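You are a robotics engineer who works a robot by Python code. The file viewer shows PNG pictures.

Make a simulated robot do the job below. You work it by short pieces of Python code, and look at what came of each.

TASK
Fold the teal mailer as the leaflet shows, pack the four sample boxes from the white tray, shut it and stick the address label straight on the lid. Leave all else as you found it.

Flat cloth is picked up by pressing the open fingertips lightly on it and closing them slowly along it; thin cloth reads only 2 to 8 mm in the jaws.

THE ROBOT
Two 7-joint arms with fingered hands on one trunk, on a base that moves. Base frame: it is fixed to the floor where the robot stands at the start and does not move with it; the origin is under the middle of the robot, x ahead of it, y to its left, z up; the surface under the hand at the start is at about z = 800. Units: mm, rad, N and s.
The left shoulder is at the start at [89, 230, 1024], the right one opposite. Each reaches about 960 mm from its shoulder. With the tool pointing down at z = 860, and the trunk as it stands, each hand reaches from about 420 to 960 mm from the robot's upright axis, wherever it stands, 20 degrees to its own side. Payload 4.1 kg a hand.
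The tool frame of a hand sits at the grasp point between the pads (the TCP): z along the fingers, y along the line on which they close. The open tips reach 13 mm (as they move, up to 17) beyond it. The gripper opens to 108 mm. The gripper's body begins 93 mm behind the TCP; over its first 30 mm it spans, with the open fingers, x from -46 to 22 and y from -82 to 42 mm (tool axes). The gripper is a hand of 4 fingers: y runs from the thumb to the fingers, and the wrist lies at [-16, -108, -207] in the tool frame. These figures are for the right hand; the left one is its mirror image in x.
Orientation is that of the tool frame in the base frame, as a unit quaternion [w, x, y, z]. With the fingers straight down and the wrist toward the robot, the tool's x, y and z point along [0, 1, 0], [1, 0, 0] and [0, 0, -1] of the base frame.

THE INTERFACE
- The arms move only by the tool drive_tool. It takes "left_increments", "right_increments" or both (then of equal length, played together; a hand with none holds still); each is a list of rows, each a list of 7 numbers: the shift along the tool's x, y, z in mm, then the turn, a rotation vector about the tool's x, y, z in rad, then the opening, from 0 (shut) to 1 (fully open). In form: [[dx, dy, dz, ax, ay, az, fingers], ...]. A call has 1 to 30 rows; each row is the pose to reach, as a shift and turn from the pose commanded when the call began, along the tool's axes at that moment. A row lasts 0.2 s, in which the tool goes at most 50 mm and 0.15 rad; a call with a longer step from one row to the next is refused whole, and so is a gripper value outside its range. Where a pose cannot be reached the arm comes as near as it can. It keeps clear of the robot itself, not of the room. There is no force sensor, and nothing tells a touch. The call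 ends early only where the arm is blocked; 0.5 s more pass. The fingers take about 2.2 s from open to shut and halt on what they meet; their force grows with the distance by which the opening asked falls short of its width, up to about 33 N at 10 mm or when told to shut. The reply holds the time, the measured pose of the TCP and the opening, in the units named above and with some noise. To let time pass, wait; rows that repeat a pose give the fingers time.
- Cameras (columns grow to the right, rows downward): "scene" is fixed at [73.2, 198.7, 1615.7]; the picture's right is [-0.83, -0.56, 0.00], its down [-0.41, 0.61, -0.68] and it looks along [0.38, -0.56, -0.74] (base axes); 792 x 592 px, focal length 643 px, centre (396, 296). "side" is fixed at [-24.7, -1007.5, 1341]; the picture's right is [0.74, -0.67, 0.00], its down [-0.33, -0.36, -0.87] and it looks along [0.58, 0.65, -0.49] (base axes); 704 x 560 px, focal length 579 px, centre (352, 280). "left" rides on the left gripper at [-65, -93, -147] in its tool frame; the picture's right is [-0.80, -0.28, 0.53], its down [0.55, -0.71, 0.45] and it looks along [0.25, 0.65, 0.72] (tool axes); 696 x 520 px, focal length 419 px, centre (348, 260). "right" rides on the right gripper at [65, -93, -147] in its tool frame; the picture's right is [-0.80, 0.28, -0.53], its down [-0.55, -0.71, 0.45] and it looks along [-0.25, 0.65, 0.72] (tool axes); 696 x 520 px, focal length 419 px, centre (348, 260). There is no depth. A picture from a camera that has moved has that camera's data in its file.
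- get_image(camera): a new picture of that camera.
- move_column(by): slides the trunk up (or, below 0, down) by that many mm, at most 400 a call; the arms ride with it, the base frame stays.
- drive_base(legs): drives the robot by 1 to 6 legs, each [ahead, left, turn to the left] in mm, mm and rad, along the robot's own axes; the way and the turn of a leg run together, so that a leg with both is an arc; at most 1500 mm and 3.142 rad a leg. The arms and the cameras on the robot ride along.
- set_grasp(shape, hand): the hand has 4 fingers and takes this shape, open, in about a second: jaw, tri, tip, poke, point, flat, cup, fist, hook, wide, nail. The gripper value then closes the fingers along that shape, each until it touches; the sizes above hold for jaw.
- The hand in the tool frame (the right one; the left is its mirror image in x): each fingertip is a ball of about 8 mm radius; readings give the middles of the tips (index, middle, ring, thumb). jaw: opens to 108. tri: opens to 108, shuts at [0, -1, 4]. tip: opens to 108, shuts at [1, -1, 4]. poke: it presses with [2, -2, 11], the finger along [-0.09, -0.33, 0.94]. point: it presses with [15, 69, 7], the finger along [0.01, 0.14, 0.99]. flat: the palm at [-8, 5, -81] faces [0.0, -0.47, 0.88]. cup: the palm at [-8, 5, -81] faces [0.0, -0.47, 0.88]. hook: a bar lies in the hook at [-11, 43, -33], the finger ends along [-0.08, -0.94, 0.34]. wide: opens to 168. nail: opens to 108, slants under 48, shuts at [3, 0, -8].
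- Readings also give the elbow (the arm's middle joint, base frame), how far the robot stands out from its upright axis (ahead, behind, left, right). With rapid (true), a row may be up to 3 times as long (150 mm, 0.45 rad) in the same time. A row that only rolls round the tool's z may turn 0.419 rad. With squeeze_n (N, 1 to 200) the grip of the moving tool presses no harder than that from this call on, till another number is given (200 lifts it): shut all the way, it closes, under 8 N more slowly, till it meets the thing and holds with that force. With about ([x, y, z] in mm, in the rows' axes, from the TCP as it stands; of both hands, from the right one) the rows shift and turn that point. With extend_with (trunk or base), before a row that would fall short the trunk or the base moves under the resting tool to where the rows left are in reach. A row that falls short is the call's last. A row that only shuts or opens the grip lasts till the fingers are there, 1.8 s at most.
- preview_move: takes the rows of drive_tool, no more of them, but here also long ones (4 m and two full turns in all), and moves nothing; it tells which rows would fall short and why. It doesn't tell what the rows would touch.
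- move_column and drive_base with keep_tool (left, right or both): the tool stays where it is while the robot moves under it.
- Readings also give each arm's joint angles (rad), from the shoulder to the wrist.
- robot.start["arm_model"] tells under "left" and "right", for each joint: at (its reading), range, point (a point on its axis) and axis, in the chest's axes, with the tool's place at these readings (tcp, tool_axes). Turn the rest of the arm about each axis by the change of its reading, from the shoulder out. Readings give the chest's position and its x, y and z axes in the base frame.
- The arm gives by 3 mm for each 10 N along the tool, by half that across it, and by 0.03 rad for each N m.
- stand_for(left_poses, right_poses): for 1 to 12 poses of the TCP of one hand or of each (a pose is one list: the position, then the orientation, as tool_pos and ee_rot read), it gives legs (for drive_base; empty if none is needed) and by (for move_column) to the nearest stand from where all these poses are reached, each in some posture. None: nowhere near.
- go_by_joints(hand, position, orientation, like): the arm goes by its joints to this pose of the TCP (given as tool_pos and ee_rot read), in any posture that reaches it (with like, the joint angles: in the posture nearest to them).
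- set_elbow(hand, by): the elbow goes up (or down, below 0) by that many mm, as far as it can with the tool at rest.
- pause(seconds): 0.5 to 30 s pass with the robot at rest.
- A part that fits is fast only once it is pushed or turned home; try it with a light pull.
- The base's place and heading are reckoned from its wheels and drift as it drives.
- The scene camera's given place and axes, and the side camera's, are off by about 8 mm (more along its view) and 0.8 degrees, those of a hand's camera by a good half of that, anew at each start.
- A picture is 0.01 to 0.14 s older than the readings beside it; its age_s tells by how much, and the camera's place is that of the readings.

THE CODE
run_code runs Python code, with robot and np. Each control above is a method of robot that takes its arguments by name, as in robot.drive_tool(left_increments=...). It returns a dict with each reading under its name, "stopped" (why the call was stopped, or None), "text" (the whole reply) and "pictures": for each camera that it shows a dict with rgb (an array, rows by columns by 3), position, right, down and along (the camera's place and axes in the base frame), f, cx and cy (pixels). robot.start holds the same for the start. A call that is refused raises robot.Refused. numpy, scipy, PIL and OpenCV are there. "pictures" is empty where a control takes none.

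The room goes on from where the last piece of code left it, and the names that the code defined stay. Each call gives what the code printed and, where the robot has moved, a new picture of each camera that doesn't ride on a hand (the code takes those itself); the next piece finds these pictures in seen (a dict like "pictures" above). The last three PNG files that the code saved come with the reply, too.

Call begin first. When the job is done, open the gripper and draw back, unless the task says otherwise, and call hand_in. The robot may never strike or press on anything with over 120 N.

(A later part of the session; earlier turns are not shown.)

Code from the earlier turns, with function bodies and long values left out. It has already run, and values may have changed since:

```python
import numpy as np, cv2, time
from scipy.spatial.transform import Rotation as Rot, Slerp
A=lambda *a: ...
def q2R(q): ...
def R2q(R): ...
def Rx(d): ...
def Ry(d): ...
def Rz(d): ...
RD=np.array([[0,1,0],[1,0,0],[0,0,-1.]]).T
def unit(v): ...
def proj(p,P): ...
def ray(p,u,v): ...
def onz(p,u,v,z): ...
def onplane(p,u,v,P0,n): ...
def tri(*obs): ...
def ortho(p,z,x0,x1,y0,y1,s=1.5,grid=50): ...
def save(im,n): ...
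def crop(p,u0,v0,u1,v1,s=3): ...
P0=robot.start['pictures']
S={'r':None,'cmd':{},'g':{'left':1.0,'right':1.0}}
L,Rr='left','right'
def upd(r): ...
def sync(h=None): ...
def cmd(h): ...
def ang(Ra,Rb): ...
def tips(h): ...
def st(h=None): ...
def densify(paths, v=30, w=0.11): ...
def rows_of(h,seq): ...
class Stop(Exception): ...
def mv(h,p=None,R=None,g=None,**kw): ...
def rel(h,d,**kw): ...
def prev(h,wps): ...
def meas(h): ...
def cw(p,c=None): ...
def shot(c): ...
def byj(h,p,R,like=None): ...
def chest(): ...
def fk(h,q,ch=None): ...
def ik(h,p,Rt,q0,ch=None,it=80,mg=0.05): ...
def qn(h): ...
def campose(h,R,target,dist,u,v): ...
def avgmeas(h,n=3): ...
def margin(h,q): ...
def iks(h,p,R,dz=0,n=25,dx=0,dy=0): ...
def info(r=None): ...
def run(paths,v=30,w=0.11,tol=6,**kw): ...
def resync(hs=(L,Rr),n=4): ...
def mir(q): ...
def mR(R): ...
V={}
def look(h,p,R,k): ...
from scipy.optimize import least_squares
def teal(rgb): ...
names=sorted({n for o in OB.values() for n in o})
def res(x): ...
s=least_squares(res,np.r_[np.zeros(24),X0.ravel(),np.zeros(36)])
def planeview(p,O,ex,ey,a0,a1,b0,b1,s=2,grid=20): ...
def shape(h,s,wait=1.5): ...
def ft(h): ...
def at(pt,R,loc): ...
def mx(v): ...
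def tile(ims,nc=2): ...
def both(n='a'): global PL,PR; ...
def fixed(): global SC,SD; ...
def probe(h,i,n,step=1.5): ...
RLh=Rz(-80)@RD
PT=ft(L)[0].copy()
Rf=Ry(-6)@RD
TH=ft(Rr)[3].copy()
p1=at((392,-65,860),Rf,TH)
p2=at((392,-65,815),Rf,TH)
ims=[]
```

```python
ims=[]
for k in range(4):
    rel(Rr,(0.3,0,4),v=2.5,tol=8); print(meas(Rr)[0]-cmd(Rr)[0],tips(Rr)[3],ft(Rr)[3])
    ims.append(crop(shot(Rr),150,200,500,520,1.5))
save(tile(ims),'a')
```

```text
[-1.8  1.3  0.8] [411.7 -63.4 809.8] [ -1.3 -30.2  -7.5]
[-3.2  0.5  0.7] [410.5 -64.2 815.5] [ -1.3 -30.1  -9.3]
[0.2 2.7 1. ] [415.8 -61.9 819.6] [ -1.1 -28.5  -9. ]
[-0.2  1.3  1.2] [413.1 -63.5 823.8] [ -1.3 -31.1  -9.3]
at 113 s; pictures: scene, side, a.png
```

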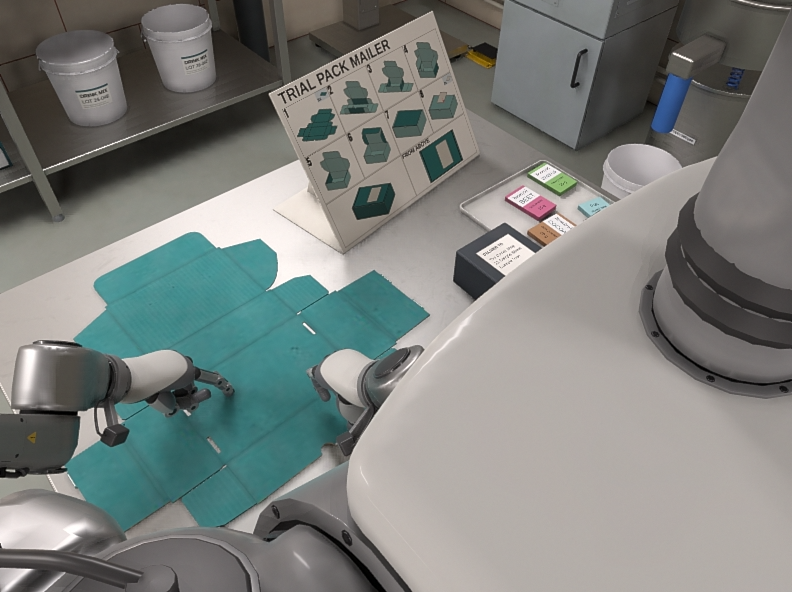

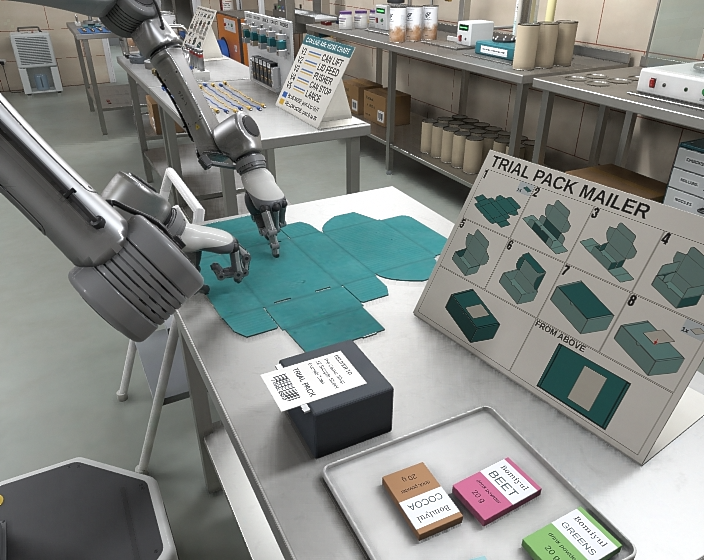

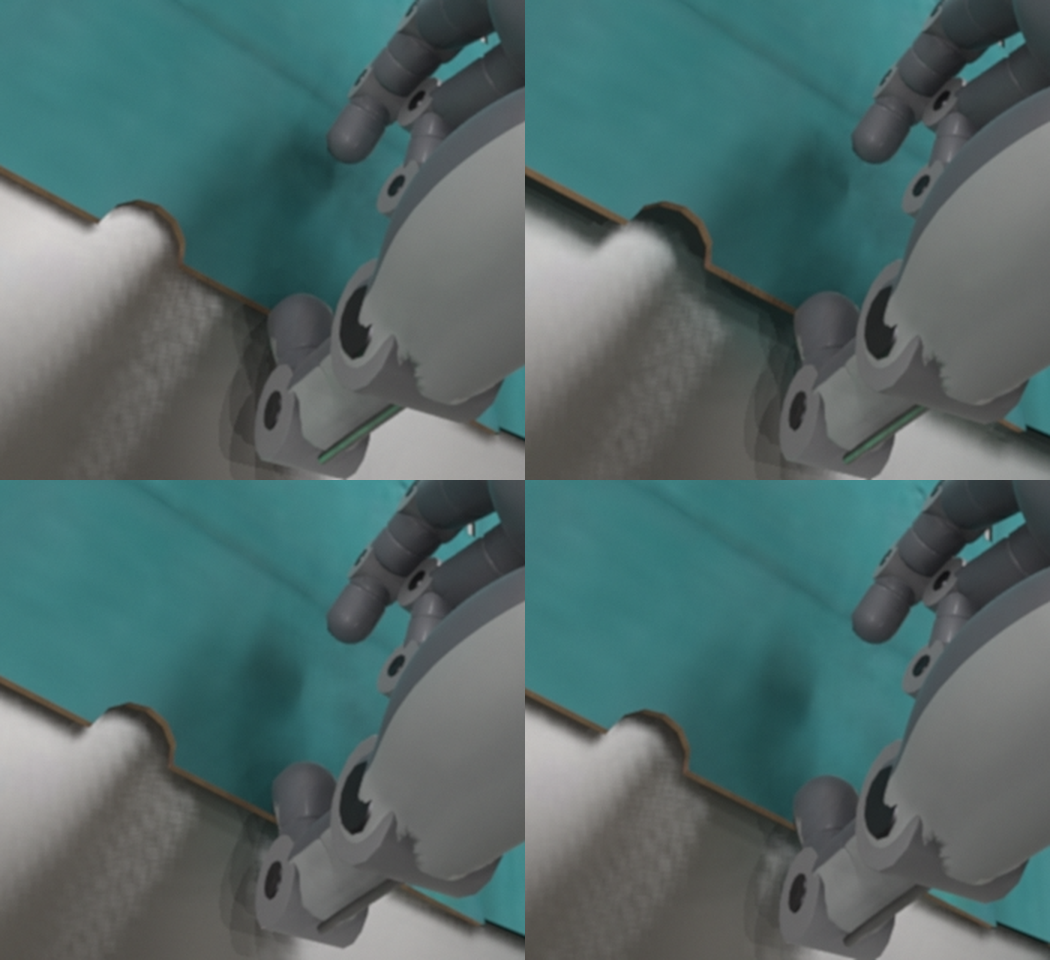

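```python
rel(Rr,(-10,0,70))
def res2(x):
    X=x[24:24+3*len(names)].reshape(-1,3)
    zp=[(X[i,2]-(800.8 if n[0]=='s' else 802.5))/(0.4 if n[0]=='s' else 1.2) for i,n in enumerate(names) if n!='leaf']
    return np.r_[res(x),zp]
s2=least_squares(res2,s.x);r=res2(s2.x);print(np.sqrt((r**2).mean()),np.abs(r).max());print(s2.x[:24].reshape(4,6))
print({n:np.round(X,1).tolist() for n,X in zip(names,s2.x[24:-36].reshape(-1,3))})
src=r'''
ZT=798.8; TH_=2.5; Z0=ZT+TH_/2
def _m(P): return [(x,-y) for x,y in P]
PAN={}
def addp(n,par,p0,p1,poly,free): PAN[n]=dict(par=par,p0=p0,p1=p1,poly=A([(x,y,0) for x,y in poly]),free=free)
HB,HW=76.5,120.
addp('base',None,None,None,[(-HB,-HW),(HB,-HW),(HB,HW),(-HB,HW)],[])
addp('F','base',(-HB,0),(0,1),[(-HB,-117),(-HB,117),(-155,117),(-155,11),(-145,0),(-155,-11),(-155,-117)],[2,5])
addp('B','base',(HB,0),(0,-1),[(HB,-117),(HB,117),(155,117),(155,-117)],[])
addp('lid','B',(155,0),(0,-1),[(155,-110),(155,110),(302.5,110),(302.5,-110)],[])
addp('T','lid',(302.5,0),(0,-1),[(302.5,-105),(302.5,105),(354,105),(368,99),(374.5,85),(374.5,-85),(368,-99),(354,-105)],[1,2,3,4,5,6,7])
for sname,sg in(('L',1),('R',-1)):
    f=(lambda P:P) if sg>0 else _m
    ear=[(80,117),(80,184),(84,188),(137,188),(149,163),(152,117)]
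    addp('eB'+sname,'B',(0,117*sg),(sg,0),f(ear),[0,2,3,4])
    addp('eF'+sname,'F',(0,117*sg),(sg,0),f([(-x,y) for x,y in ear]),[0,2,3,4])
    addp('S'+sname,'base',(0,HW*sg),(sg,0),f([(-78,HW),(78,HW),(78,199),(-78,199)]),[1,3])
    addp('N'+sname,'S'+sname,(0,199*sg),(sg,0),f([(-74,199),(74,199),(74,205),(-74,205)]),[])
    addp('I'+sname,'N'+sname,(0,205*sg),(sg,0),f([(-74,205),(74,205),(70.5,280.5),(-70.5,280.5)]),[1,2,3])
    addp('W'+sname,'lid',(0,110*sg),(sg,0),f([(157,110),(162,130),(174,147),(194,162),(219,177.5),(272,177.5),(296,110)]),[0,1,2,3,4,5])
M={k:0. for k in PAN if k!='base'};M.update(x=561.,y=-19.,yaw=0.,z=Z0,rx=0.,ry=0.)
def frames(m):
    T={'base':(Rz(m['yaw'])@Ry(m['ry'])@Rx(m['rx']),A(m['x'],m['y'],m['z']))}
    for n,p in PAN.items():
        if p['par'] is None: continue
        R0,t0=T[p['par']];c=A(*p['p0'],0);Ri=Rot.from_rotvec(A(*p['p1'],0)*np.radians(m[n])).as_matrix()
        T[n]=(R0@Ri,t0+R0@(c-Ri@c))
    return T
def wp(n,loc,m=None,**kw):
    m=dict(m or M);m.update(kw);R,t=frames(m)[n];return A(loc)@R.T+t
def overlay(p,m=None,s=1,box=None,only=None,col=(255,255,0)):
    m=m or M;T=frames(m);box=box or (0,0,p['rgb'].shape[1],p['rgb'].shape[0])
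    im=crop(p,*box,s).copy();ov=im.copy()
    def dr(P,c):
        for a,b in zip(P,np.roll(P,-1,0)):
            Q=a+np.linspace(0,1,8)[:,None]*(b-a);Q=Q[(Q-p['position'])@p['along']>25]
            if len(Q)>1:
                uv=(proj(p,Q[[0,-1]])-box[:2])*s-.5;cv2.line(ov,tuple(np.round(uv[0]*16).astype(int).tolist()),tuple(np.round(uv[1]*16).astype(int).tolist()),c,1,cv2.LINE_AA,4)
    for n,q in PAN.items():
        if only and n not in only: continue
        dr(q['poly']@T[n][0].T+T[n][1],col)
    for sx in(1,-1):
        for sy in(1,-1): dr(A([(sx*a,sy*b,1) for a,b in[(24.5,111),(56.5,111),(56.5,116),(24.5,116)]])@T['base'][0].T+T['base'][1],(255,0,0))
    return cv2.addWeighted(im,.35,ov,.65,0)
def tealmap(p):
    if '_t' not in p:
        f=cv2.GaussianBlur(p['rgb'].astype(np.float32),(0,0),0.6);g=(f[...,1]+f[...,2])/2
        p['_t']=np.clip((g-f[...,0])/(g+12),-0.05,0.4)
    return p['_t']
def samples(only=None):
    out=[]
    for n,q in PAN.items():
        if only and n not in only: continue
        P=q['poly'];c=P.mean(0)
        for i in q['free']:
            a,b=P[i],P[(i+1)%len(P)];l=np.linalg.norm(b-a);k=max(1,int(l/7));d=(b-a)/l;nn=np.cross(d,[0,0,1]);nn*=np.sign(nn@(a-c))
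            for j in range(k): out.append((n,a+(b-a)*(j+.5)/k,d,nn))
    return out
def fit(pics,keys,m=None,only=None,rads=(14,8,4,3),verbose=True):
    from scipy.optimize import least_squares
    from scipy.ndimage import map_coordinates as mc
    m=dict(m or M);sm=samples(only);nm=[s_[0] for s_ in sm];Pl=A([s_[1] for s_ in sm]);Dl=A([s_[2] for s_ in sm]);Nl=A([s_[3] for s_ in sm])
    idx={n:np.array([i for i,k in enumerate(nm) if k==n]) for n in set(nm)}
    def W(mm,X):
        T=frames(mm);o=np.zeros_like(X)
        for n,i in idx.items(): o[i]=X[i]@T[n][0].T+T[n][1]
        return o
    for rad in rads:
        P=W(m,Pl);Pd=W(m,Pl+Dl);Pn=W(m,Pl+Nl);Ms=[]
        for p in pics:
            uv=proj(p,P);d=proj(p,Pd)-uv;d/=np.linalg.norm(d,axis=1)[:,None]+1e-9;n=np.stack([d[:,1],-d[:,0]],1);n*=np.sign(((proj(p,Pn)-uv)*n).sum(1))[:,None]
            H,Wd=p['rgb'].shape[:2];ok=((P-p['position'])@p['along']>40)&(uv[:,0]>3)&(uv[:,0]<Wd-3)&(uv[:,1]>3)&(uv[:,1]<H-3)
            ts=np.arange(-rad-2,rad+2.1,.5);Q=uv[:,None]+ts[None,:,None]*n[:,None]-.5
            val=mc(tealmap(p),[Q[...,1],Q[...,0]],order=1,mode='nearest');gr=val[:,:-4]-val[:,4:]
            j=(gr-0.002*np.abs(ts[2:-2])).argmax(1);ok&=(gr[np.arange(len(j)),j]>0.11)&(j>0)&(j<gr.shape[1]-1)
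            Ms.append((p,ok,uv+ts[2:-2][j][:,None]*n,n))
        x0=A([m[k] for k in keys])
        def f(x):
            mm=dict(m);mm.update(zip(keys,x));P=W(mm,Pl)
            return np.concatenate([((proj(p,P[ok])-t[ok])*n[ok]).sum(1) for p,ok,t,n in Ms if ok.any()]+[(x-x0)*0.05])
        s_=least_squares(f,x0,loss='cauchy',f_scale=max(1,rad/4));m.update(zip(keys,map(float,s_.x)))
    if verbose: print({k:round(m[k],1) for k in keys},'n',[int(a[1].sum()) for a in Ms],'med %.2f'%np.median(np.abs(s_.fun)))
    return m
'''
open('h6.py','w').write(src); exec(src)
for k in V: raw=V[k]['raw'];V[k]=cw(raw,V[k]['name']);V[k]['raw']=raw
m0=fit(list(V.values()),['x','y','yaw','F','B','SL','SR','T','WL','WR'])
fixed();both()
M['yaw']=3;M['x']=564
M=fit([SC,SD,PL,PR],['x','y','yaw'])
save(tile([overlay(SC),overlay(PR),overlay(V['r3'],m0),overlay(V['l2'],m0)]),'a')
```

```text
0.7253271822174603 3.3257137357872466
[[ -2.7  -1.9   4.    4.3  -5.7  -0.2]
 [  0.1  -0.9  -3.3   7.4  -4.2  -5. ]
 [  7.9   2.4  12.6   1.7   4.1 -11.5]
 [ -0.5   4.5   7.1   3.2   2.4   5.3]]
{'eLB': [697.2, 171.2, 801.4], 'eRB': [695.9, -205.4, 802.7], 'leaf': [714.3, -275.7, 802.9], 'lidL': [862.7, 93.7, 801.6], 'lidR': [863.0, -123.9, 803.5], 'oLB': [631.0, 262.3, 801.5], 'oLF': [490.7, 261.4, 802.9], 'oRB': [632.1, -297.5, 801.6], 'oRF': [491.5, -297.8, 802.4], 'sLB': [601.9, 96.4, 800.9], 'sLF': [521.5, 96.0, 800.7], 'sRB': [601.8, -130.7, 801.0], 'sRF': [520.8, -131.3, 801.0], 'wL': [832.1, 160.0, 802.4], 'wR': [832.1, -192.6, 802.4]}
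{'x': 561.2, 'y': -17.1, 'yaw': 0.1, 'F': 3.2, 'B': 0.3, 'SL': 0.4, 'SR': 0.9, 'T': -0.4, 'WL': 1.2, 'WR': -0.0} n [277, 267, 159, 101, 91, 144, 107, 82] med 0.50
{'x': 569.1, 'y': -15.6, 'yaw': 2.3} n [215, 205, 70, 117] med 0.50
at 114 s; pictures: scene, side, a.png
```

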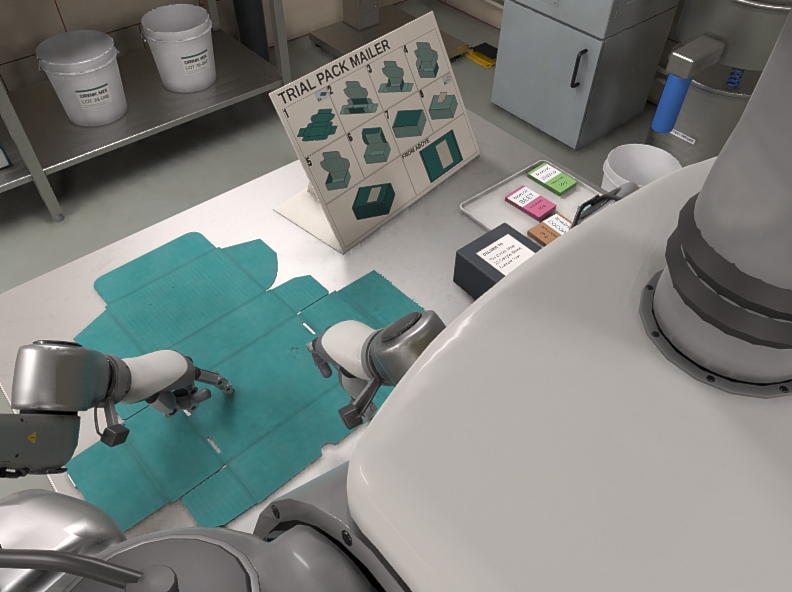

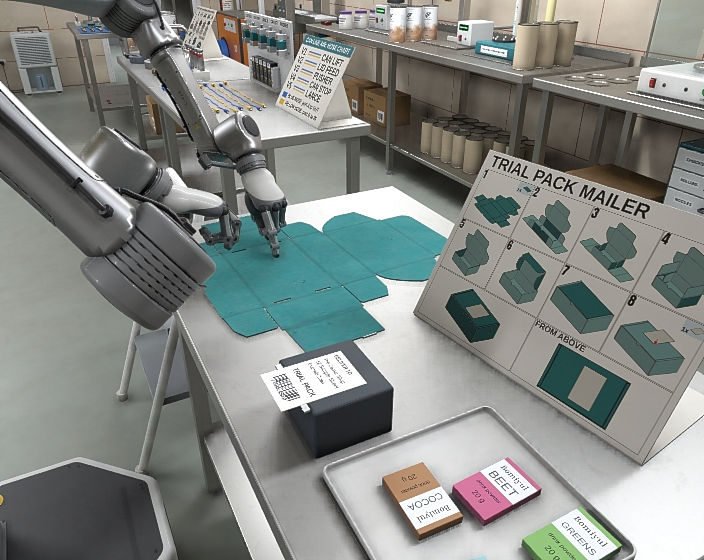

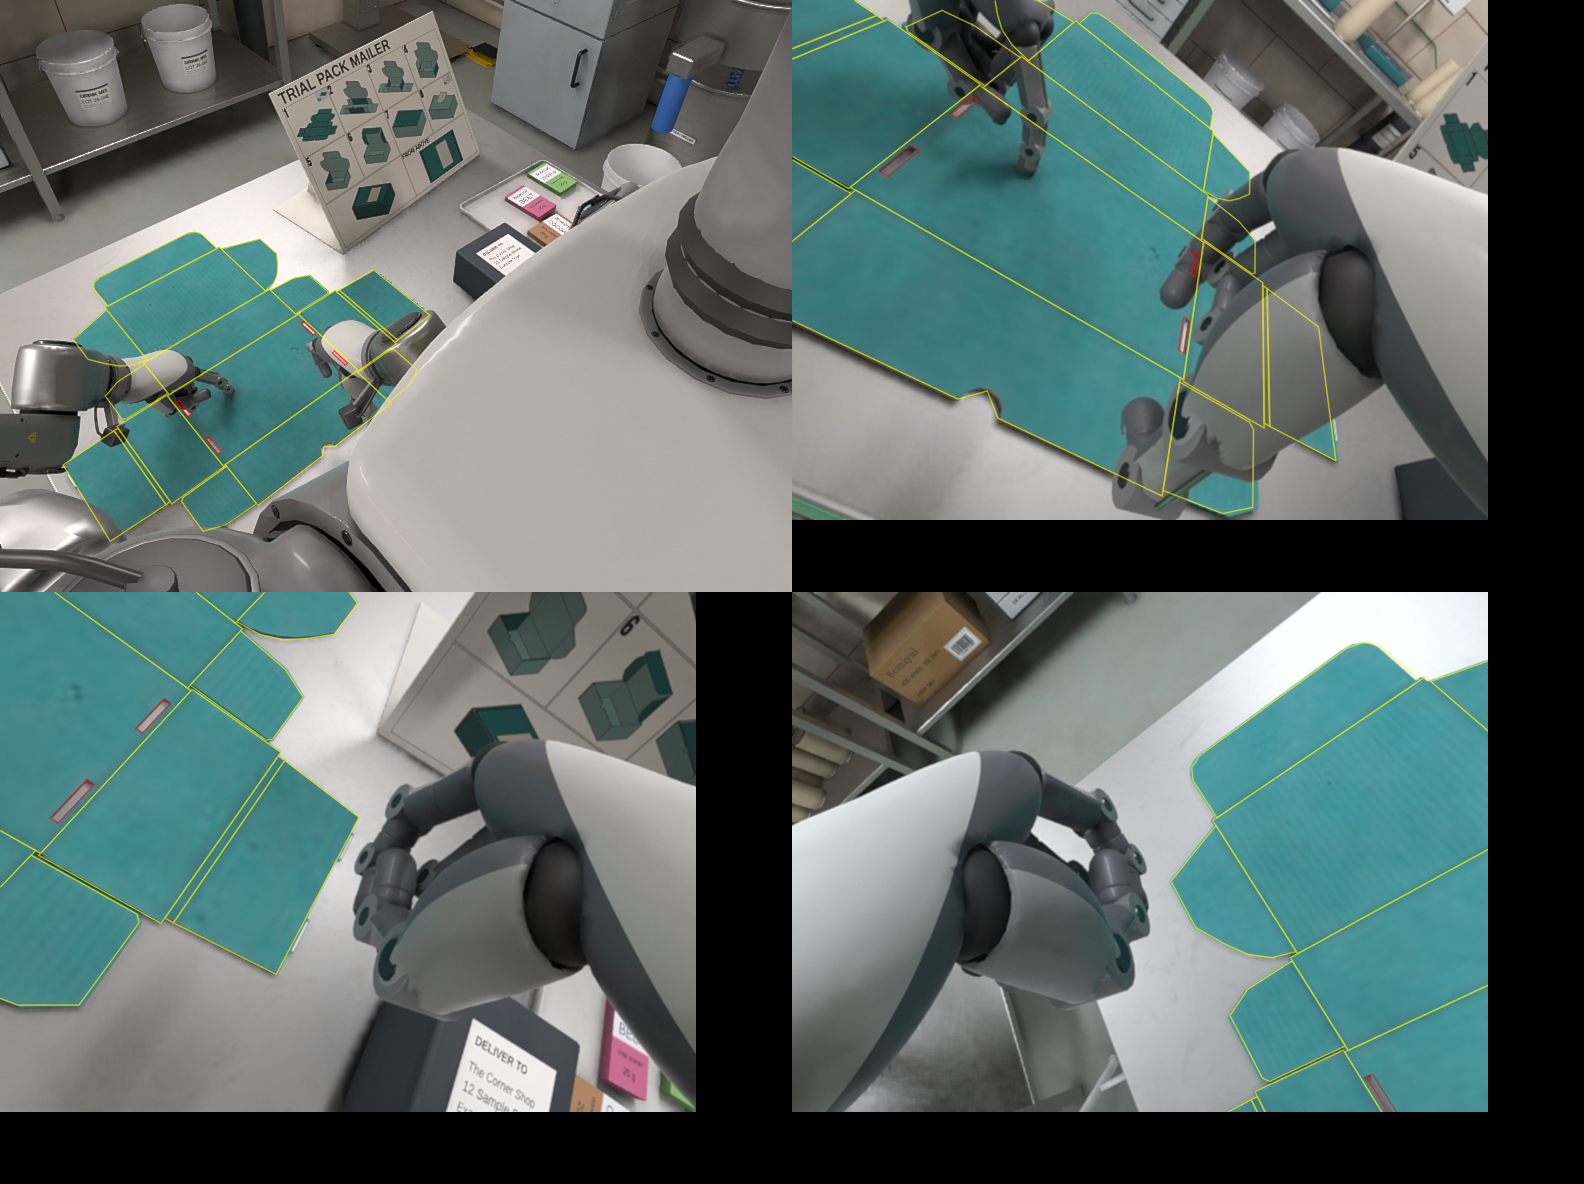

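```python
st()
def holdL(x,y,R=RLh,z=802.5):
    p,Rc=cmd(L); tip=p+Rc@PT
    if tip[2]<830: rel(L,(0,0,25),tol=10)
    mv(L,at((x,y,830),R,PT),R); mv(L,at((x,y,z),R,PT),R,v=10,tol=12)
hp=wp('base',(5,-35,0)); holdL(hp[0],hp[1],z=802)
yaw=M['yaw']; Rf=Rz(yaw)@Ry(-6)@RD
e=wp('F',(-155,-35,0)); ex=Rz(yaw)@A(1,0,0); print(e)
p=e-12*ex; p[2]=815
mv(Rr,at(p+[0,0,20],Rf,TH),Rf); p[2]=805.5; mv(Rr,at(p,Rf,TH),v=8); st()
rel(Rr,ex*12,v=3,tol=9); st(Rr)
ims=[crop(shot(Rr),100,200,500,520,1.2)]
p0=cmd(Rr)[0]
for h_ in (6,12,20,30,40):
    th=np.arcsin(max(h_-2,0)/78)
    mv(Rr,p0+ex*(78*(1-np.cos(th))+min(h_,12)*0.2)+[0,0,h_],v=3,tol=9); print(meas(Rr)[0]-cmd(Rr)[0],tips(Rr)[3],ft(Rr)[3])
    ims.append(crop(shot(Rr),100,200,500,520,1.2))
save(tile(ims,3),'a')
```

```text
left pos [585.9 107.  807. ] err [2.1 2.5 3.8] aerr 0.024 gap 103.8 q [1.24, 0.72, -2.14, 1.44, 0.2, 0.2, 1.02] t 113.9
right pos [434.4 -62.1 886.6] err [-0.7  1.2 -0. ] aerr 0.006 gap 44.8 q [0.59, 0.62, -1.54, 2.23, -0.16, -1.68, 1.69] t 113.9
[415.7 -56.9 800. ]
left pos [581.2  21.  806.7] err [1.8 1.9 4.5] aerr 0.025 gap 0.1 q [1.27, 0.56, -2.13, 1.42, 0.24, 0.11, 1.09] t 119.0
right pos [435.  -53.1 802.9] err [-0.6  1.2  2.3] aerr 0.005 gap 45.2 q [0.54, 0.58, -1.61, 1.99, -0.25, -1.46, 1.75] t 119.0
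right pos [444.5 -51.8 804.2] err [-3.1  2.1  3.6] aerr 0.003 gap 46.9 q [0.56, 0.58, -1.6, 1.98, -0.22, -1.45, 1.75] t 120.3
[-2.8  2.  -0.3] [412.9 -54.9 810.7] [ -1.7 -32.6  -7.8]
[ 0.3  0.5 -1.2] [421.3 -55.1 817.3] [ -0.6 -28.9  -8.9]
[-0.5  1.9 -0.6] [421.5 -54.  826.1] [ -1.  -29.4  -9.2]
[-0.6  2.3  0.7] [424.5 -53.5 837.4] [ -1.  -29.4  -9.2]
[-0.2  1.8  1.1] [429.5 -53.8 847.8] [ -1.  -29.4  -9.2]
at 126 s; pictures: scene, side, a.png
```

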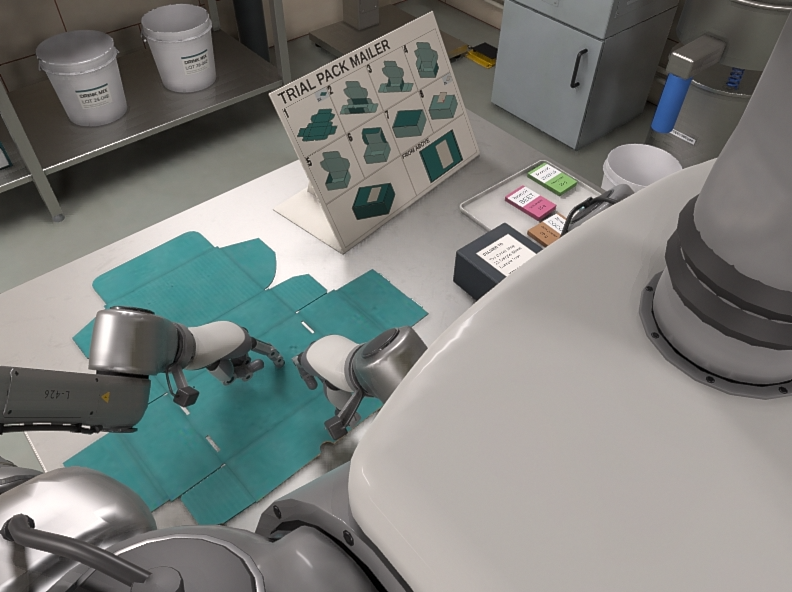

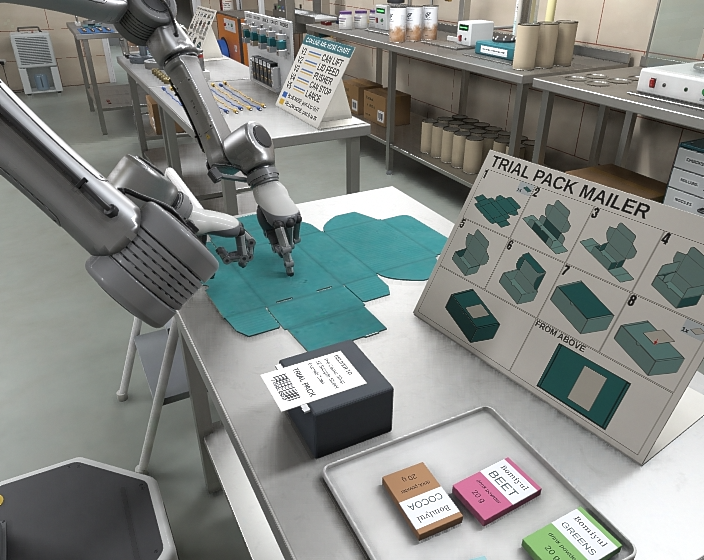

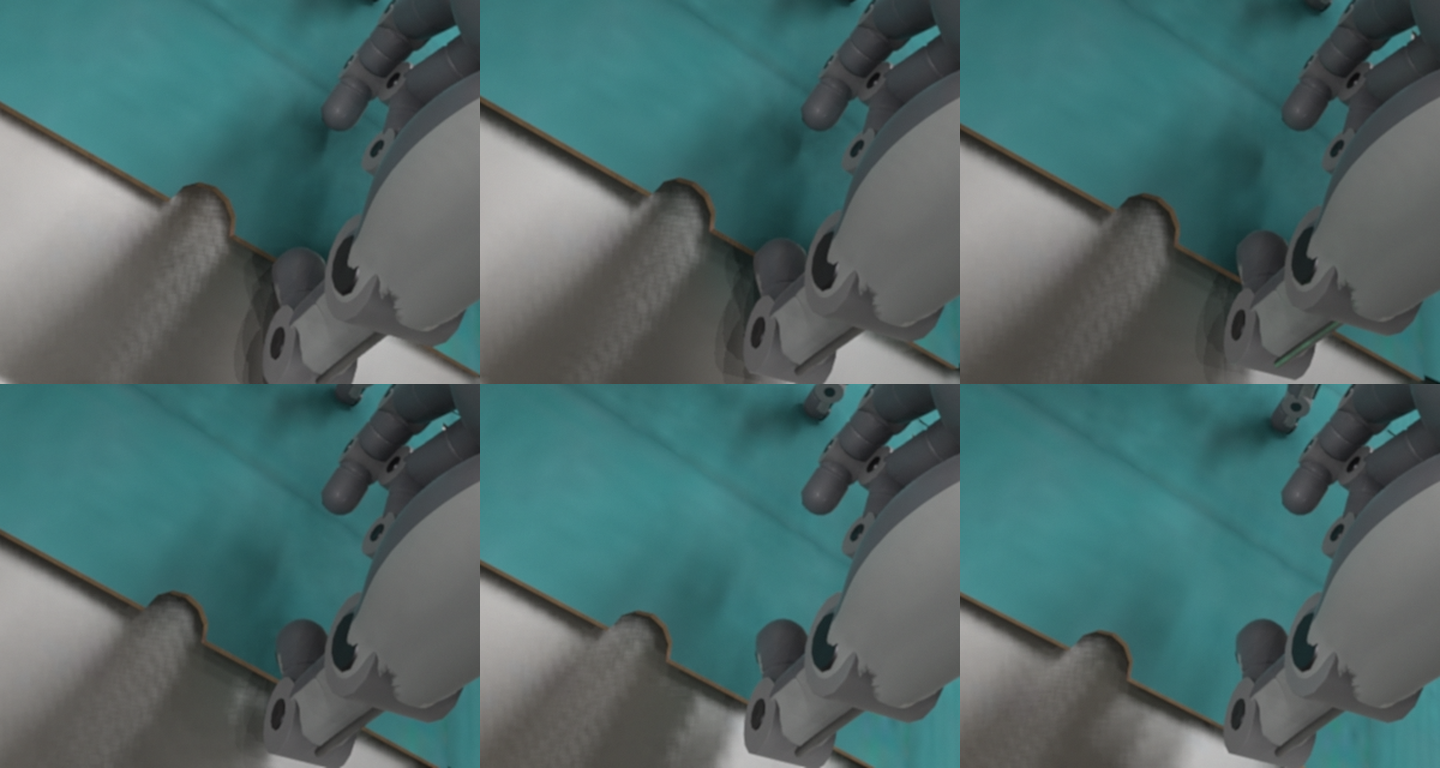

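```python
mv(Rr,(480,-150,930),Rz(30)@RD)
shape(Rr,'point'); PTR=ft(Rr)[0].copy(); print(PTR)
fixed();both()
M=fit([SC,SD,PL,PR],['x','y','yaw','F'])
sc0=cw(P0['scene'],'scene'); sd0=cw(P0['side'],'side')
save(ortho(sc0,ZT,300,1100,-850,400,1.0),'a')
for n,a,b in [('disp top near-left',(456,253),(278,359)),('disp top far-left',(508,222),(351,339)),('disp top far-right',(552,257),(393,388)),('near-right',(499,289),(311,415)),('label',(529,293),(282,411)),('label',(510,281),(261,376))]:
    print(n,tri((sc0,*a),(sd0,*b)))
```

```text
[13.7 67.5  0.4]
{'x': 572.3, 'y': -16.7, 'yaw': 2.6, 'F': 1.0} n [216, 235, 58, 124] med 0.50
disp top near-left (array([ 478.4, -358.6,  881.7]), [28.2, 33.1])
disp top far-left (array([ 504.2, -453.4,  924.8]), [1.7, 2.2])
disp top far-right (array([ 486.5, -521. ,  869.4]), [27.2, 39.9])
near-right (array([ 466.9, -425.1,  804.5]), [4.6, 5.9])
label (array([ 419.1, -435.1,  833.9]), [1.2, 1.6])
label (array([ 419.6, -395.5,  873. ]), [10.1, 12.5])
at 131 s; pictures: scene, side, a.png
```

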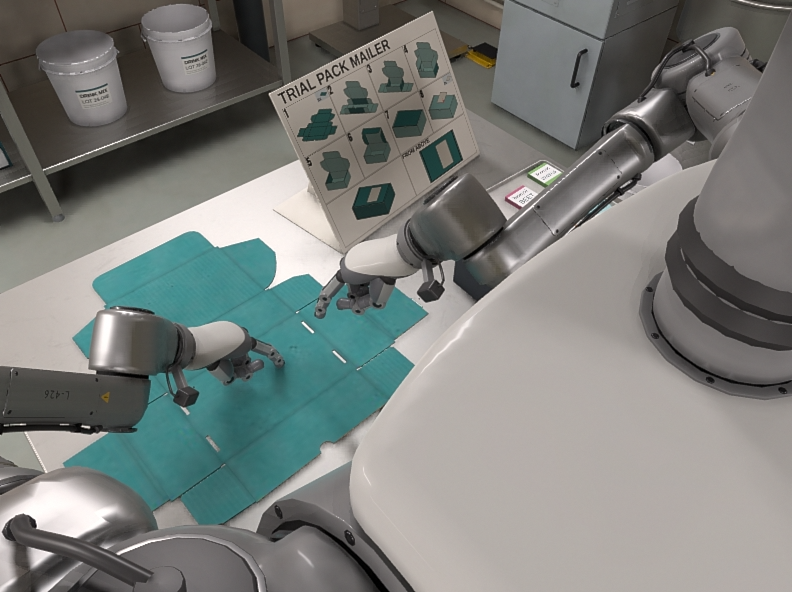

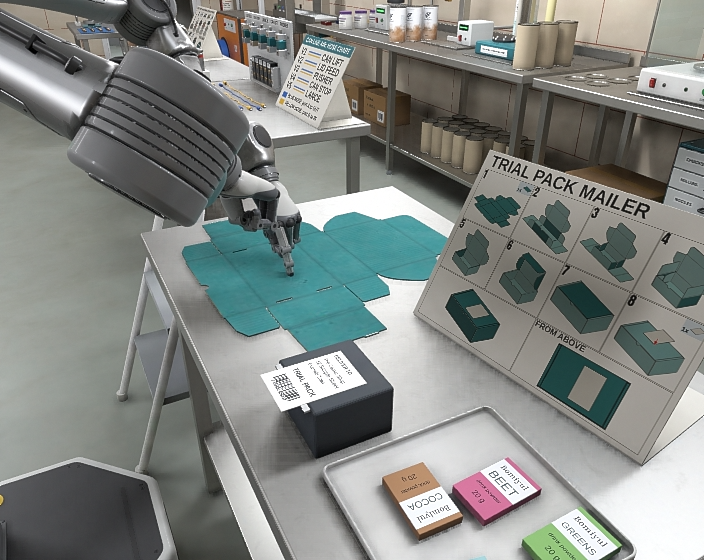

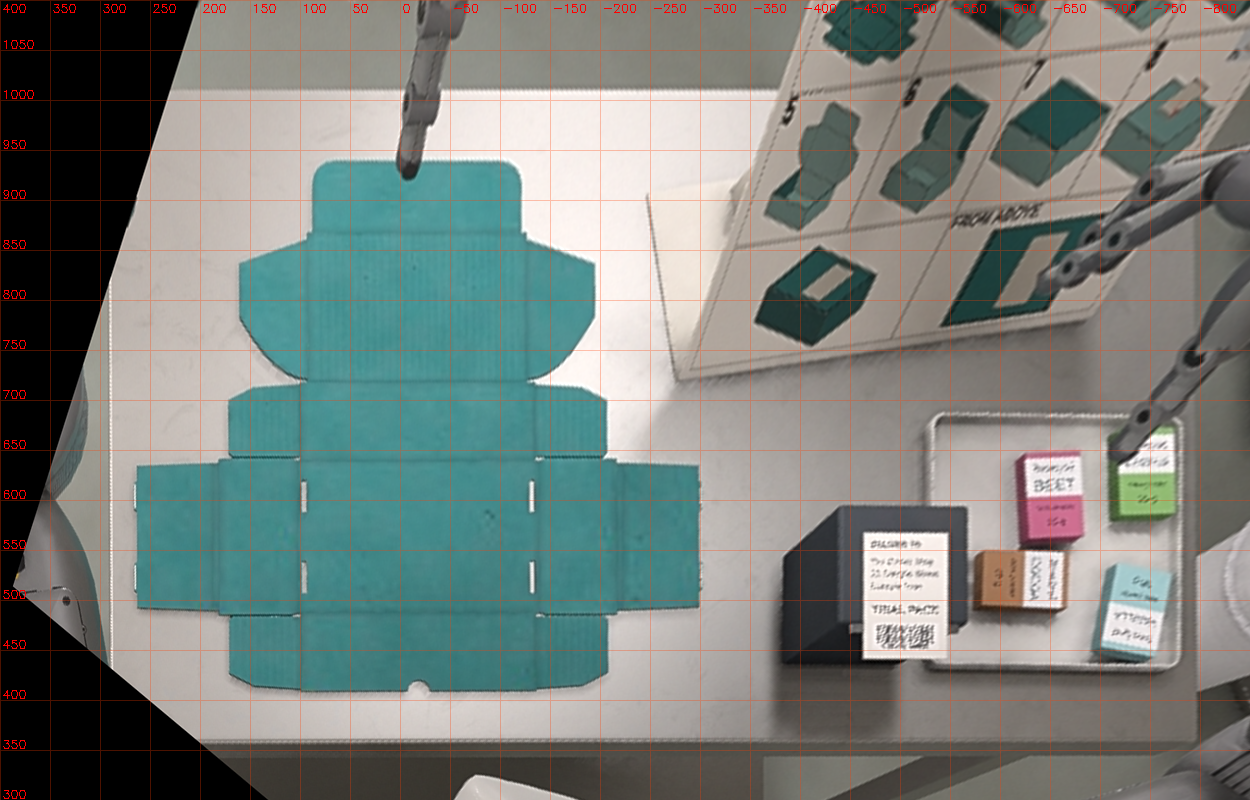

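```python
RpR=Rz(65)@Ry(-12)@RD; RpL=mR(RpR)
rel(L,(0,0,30),tol=10)
a=wp('base',(10,70,0));b=wp('base',(10,-70,0))
Z=lambda p,z:A(p[0],p[1],z)
run({L:[(at(Z(a,835),RpL,PT),RpL)],Rr:[(at(Z(b,835),RpR,PTR),RpR)]})
run({L:[(at(Z(a,805),RpL,PT),RpL)],Rr:[(at(Z(b,805.5),RpR,PTR),RpR)]},v=10);st();print(tips(L)[0],tips(Rr)[0])
a2=wp('base',(10,70,0),x=484,y=41,yaw=0);b2=wp('base',(10,-70,0),x=484,y=41,yaw=0)
run({L:[(at(Z(a2,805),RpL,PT),RpL)],Rr:[(at(Z(b2,805.5),RpR,PTR),RpR)]},v=8,tol=9);st()
fixed();both()
M.update(x=487,y=40,yaw=0)
M=fit([SC,SD,PL,PR],['x','y','yaw'])
```

```text
left pos [566.8 122.2 792.9] err [1.3 1.8 1.8] aerr 0.008 gap 0.1 q [0.82, 0.87, -1.66, 1.55, 0.08, 0.03, 0.94] t 135.3
right pos [ 569.6 -151.8  793.6] err [-0.4  0.1  1.7] aerr 0.003 gap 0.0 q [0.83, 0.92, -1.68, 1.57, 0.22, 0.06, 0.8] t 135.3
[581.8  54.3 808.9] [583.9 -84.8 808.8]
left pos [482.  178.3 793.5] err [1.7 0.6 2.4] aerr 0.014 gap 0.1 q [0.61, 1.04, -1.54, 1.76, -0.03, -0.0, 0.87] t 138.6
right pos [477.2 -92.8 793.9] err [-1.3  1.9  2. ] aerr 0.008 gap 0.0 q [0.63, 0.9, -1.54, 1.83, 0.07, -0.22, 0.79] t 138.6
{'x': 508.4, 'y': 6.8, 'yaw': 0.8} n [50, 85, 18, 14] med 0.96
at 139 s; pictures: scene, side, a.png
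```

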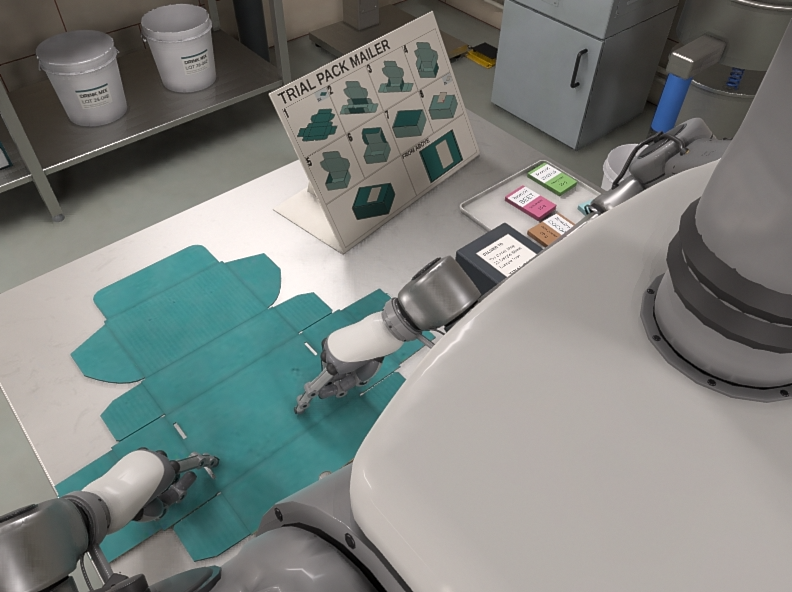

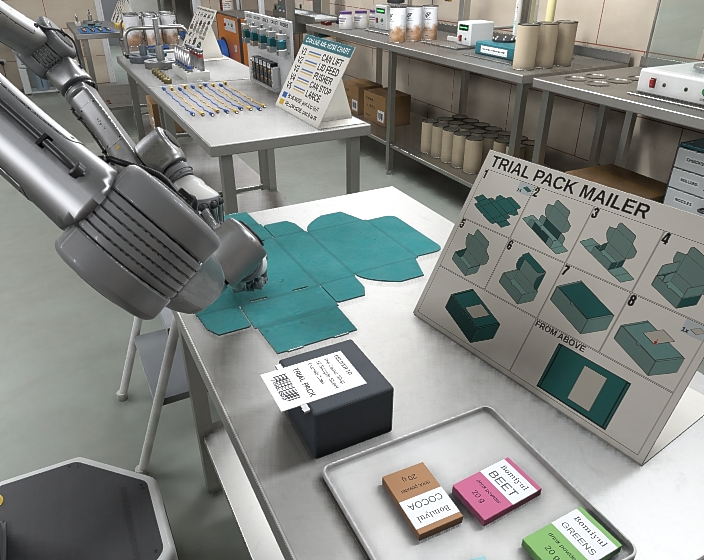

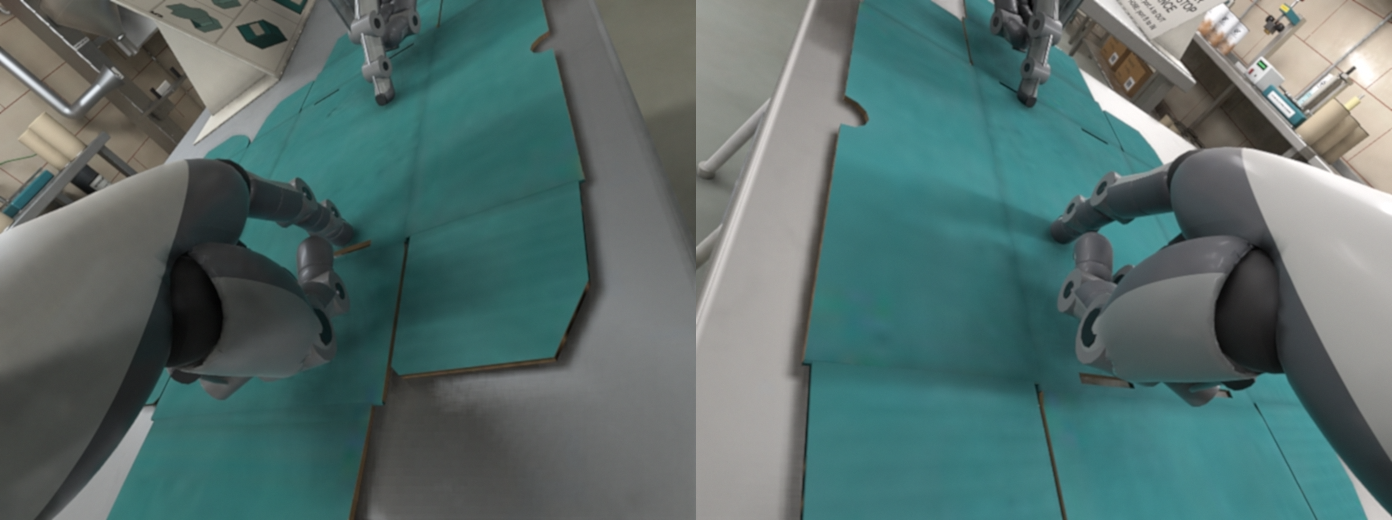

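```python
run({L:[(cmd(L)[0]+[0,0,50],)],Rr:[(cmd(Rr)[0]+[0,0,50],)]})
fixed();both()
M.update(x=540,y=5,yaw=1)
M=fit([SC,SD],['x','y','yaw'],rads=(20,14,8,4));M=fit([SC,SD,PL,PR],['x','y','yaw','F','eFL','eFR','SL','SR'],rads=(8,4,3))
a=wp('base',(90,199,0));b=wp('base',(90,-199,0));print(a,b)
RpR=Rz(55)@Ry(0)@RD; RpL=mR(RpR)
run({L:[(at(Z(a,850),RpL,PT),RpL)],Rr:[(at(Z(b,850),RpR,PTR),RpR)]})
run({L:[(at(Z(a,806),RpL,PT),RpL)],Rr:[(at(Z(b,806.5),RpR,PTR),RpR)]},v=10);st();print(tips(L)[0],tips(Rr)[0])
both()
```

```text
{'x': 535.7, 'y': 7.5, 'yaw': 0.7} n [204, 222] med 0.48
{'x': 534.9, 'y': 7.4, 'yaw': 0.7, 'F': 1.3, 'eFL': 1.2, 'eFR': 0.2, 'SL': 0.6, 'SR': 0.2} n [203, 220, 142, 120] med 0.50
[622.4 207.5 800. ] [ 627.4 -190.5  800. ]
left pos [598.  273.8 806.6] err [1.5 1.8 0.4] aerr 0.001 gap 0.1 q [1.05, 1.03, -1.96, 1.53, 0.27, 0.06, 1.01] t 143.0
right pos [ 599.7 -251.9  807.2] err [-0.2  1.7  0.3] aerr 0.005 gap 0.0 q [1.06, 1.01, -1.94, 1.58, 0.45, -0.0, 0.84] t 143.0
[625.5 209.1 806.8] [ 626.  -188.3  807.9]
at 143 s; pictures: scene, side, a.png
```

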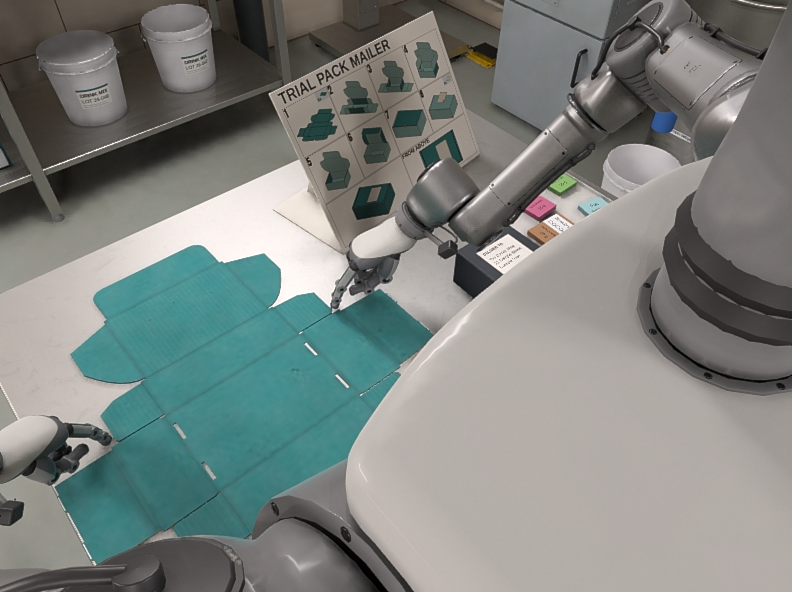

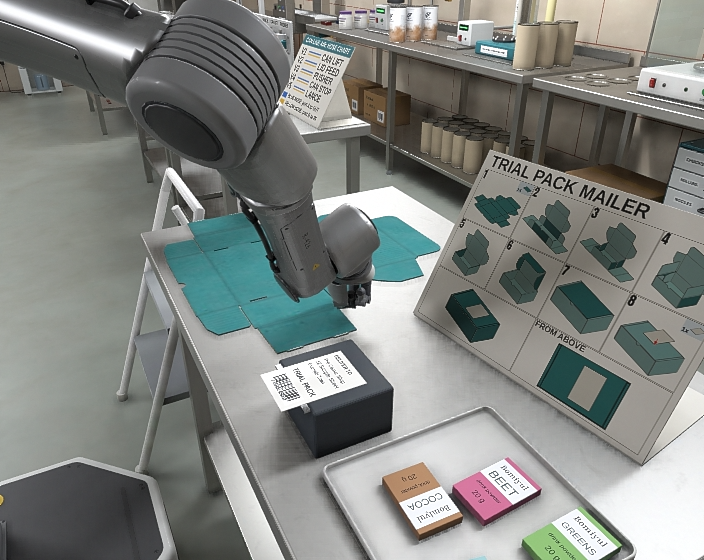

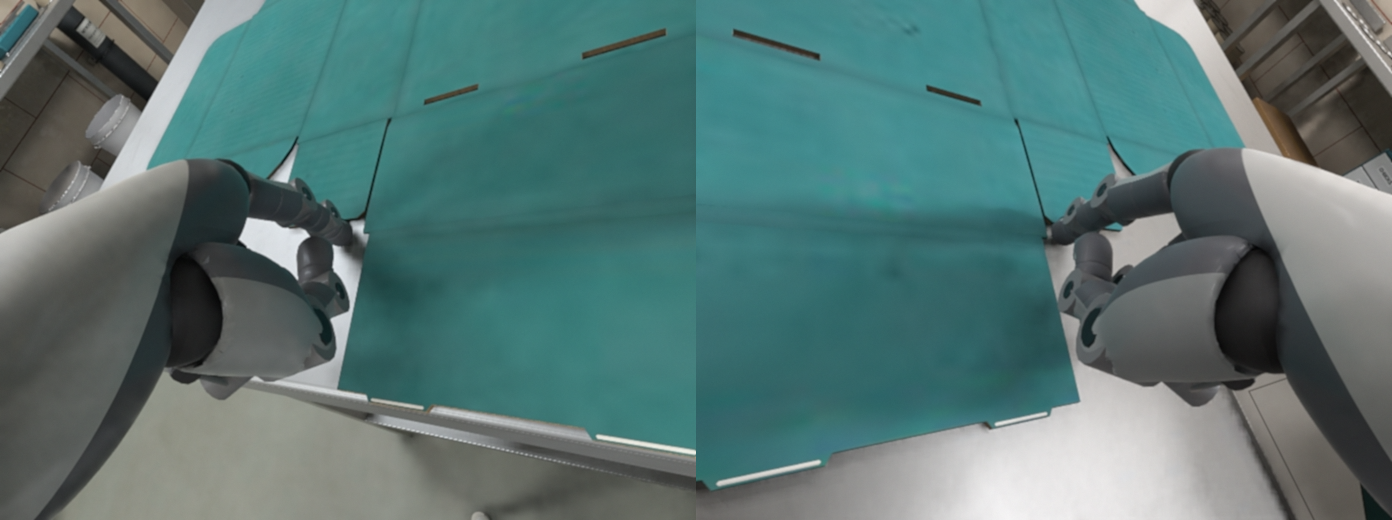

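```python
a2=wp('base',(83.5,196,0),x=484,y=41,yaw=0);b2=wp('base',(83.5,-194,0),x=484,y=41,yaw=0)
run({L:[(at(Z(a2,806),RpL,PT)+[-2,-1,0],RpL)],Rr:[(at(Z(b2,806),RpR,PTR)+[1,-2,0],RpR)]},v=6,tol=9);st()
run({L:[(cmd(L)[0]+[5,3,0],),(cmd(L)[0]+[5,3,70],)],Rr:[(cmd(Rr)[0]+[5,-3,0],),(cmd(Rr)[0]+[5,-3,70],)]})
fixed();both()
M.update(x=484,y=41,yaw=0)
M=fit([SC,SD],['x','y','yaw'],rads=(20,14,8,4));M=fit([SC,SD,PL,PR],['x','y','yaw','F','SL','SR'],rads=(8,4,3))
```

```text
left pos [540.4 302.6 805.4] err [ 0.8  2.1 -0.8] aerr 0.005 gap 103.7 q [0.92, 1.16, -1.86, 1.67, 0.19, 0.01, 0.96] t 146.0
right pos [ 540.2 -216.1  808.1] err [-0.8  2.1  1.7] aerr 0.005 gap 103.5 q [0.91, 1.05, -1.78, 1.78, 0.33, -0.21, 0.86] t 146.0
{'x': 484.6, 'y': 41.0, 'yaw': 0.2} n [188, 248] med 0.50
{'x': 484.5, 'y': 39.7, 'yaw': 0.4, 'F': 2.2, 'SL': 1.0, 'SR': -0.0} n [187, 246, 73, 103] med 0.50
at 147 s; pictures: scene, side, a.png
```

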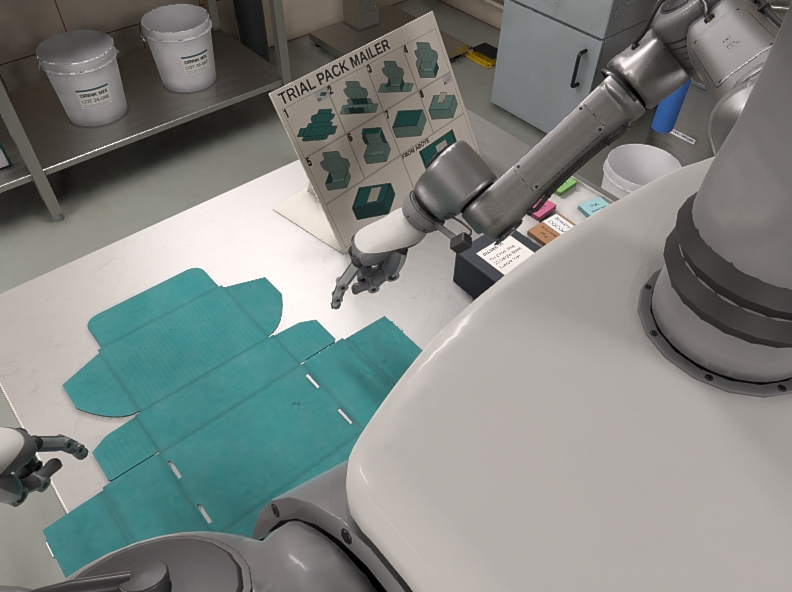

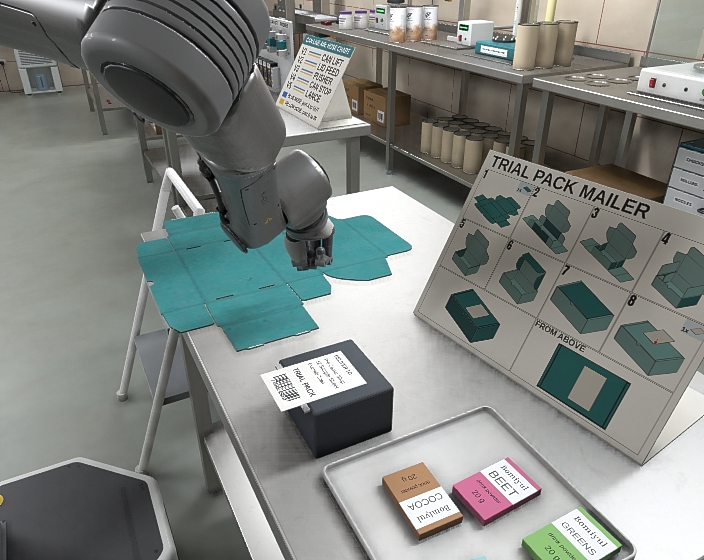

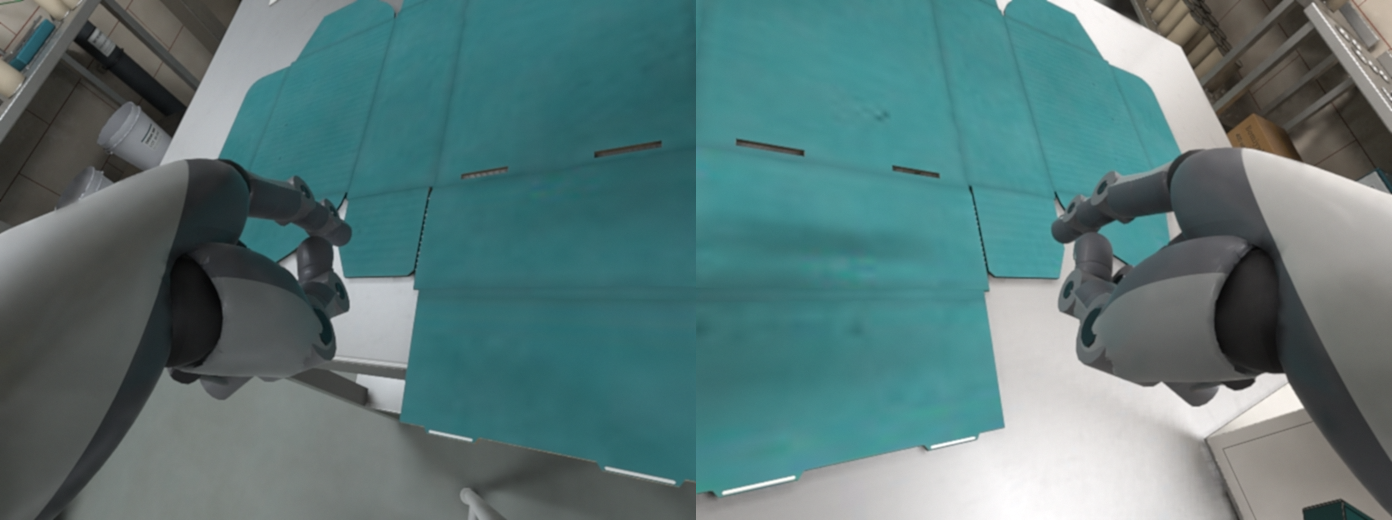

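```python
run({L:[((640,260,960),Rz(-15)@Ry(10)@RD)],Rr:[((640,-150,960),Rz(15)@Ry(10)@RD)]})
both();fixed(); mA=fit([PL,PR],['x','y','yaw'],rads=(8,4,3)); mS=fit([SC,SD],['x','y','yaw'],rads=(8,4,3))
upd(robot.drive_base(legs=[[-120,30,0]]));print(info(),S['r']['robot x, y, heading']);sync()
both();fixed(); mB=fit([PL,PR],['x','y','yaw'],rads=(14,8,4,3)); mS=fit([SC,SD],['x','y','yaw'],rads=(8,4,3)); st()
```

```text
{'x': 483.6, 'y': 38.3, 'yaw': 0.6} n [77, 90] med 1.02
{'x': 484.4, 'y': 41.2, 'yaw': 0.2} n [172, 297] med 0.50
[] [-110.7, 66.6, -0.266]
{'x': 484.1, 'y': 42.3, 'yaw': 0.4} n [108, 99] med 0.98
{'x': 484.7, 'y': 40.7, 'yaw': 0.3} n [277, 296] med 0.50
left pos [519.3 292.9 958.4] err [0. 0. 0.] aerr 0.000 gap 103.7 q [1.58, 1.06, -2.21, 1.89, 0.75, -0.49, 1.46] t 151.3
right pos [ 518.1 -116.7  959.1] err [0. 0. 0.] aerr 0.000 gap 0.0 q [1.36, 0.93, -1.78, 1.92, 0.81, -0.86, 1.39] t 151.3
at 151 s; pictures: scene, side, a.png
```

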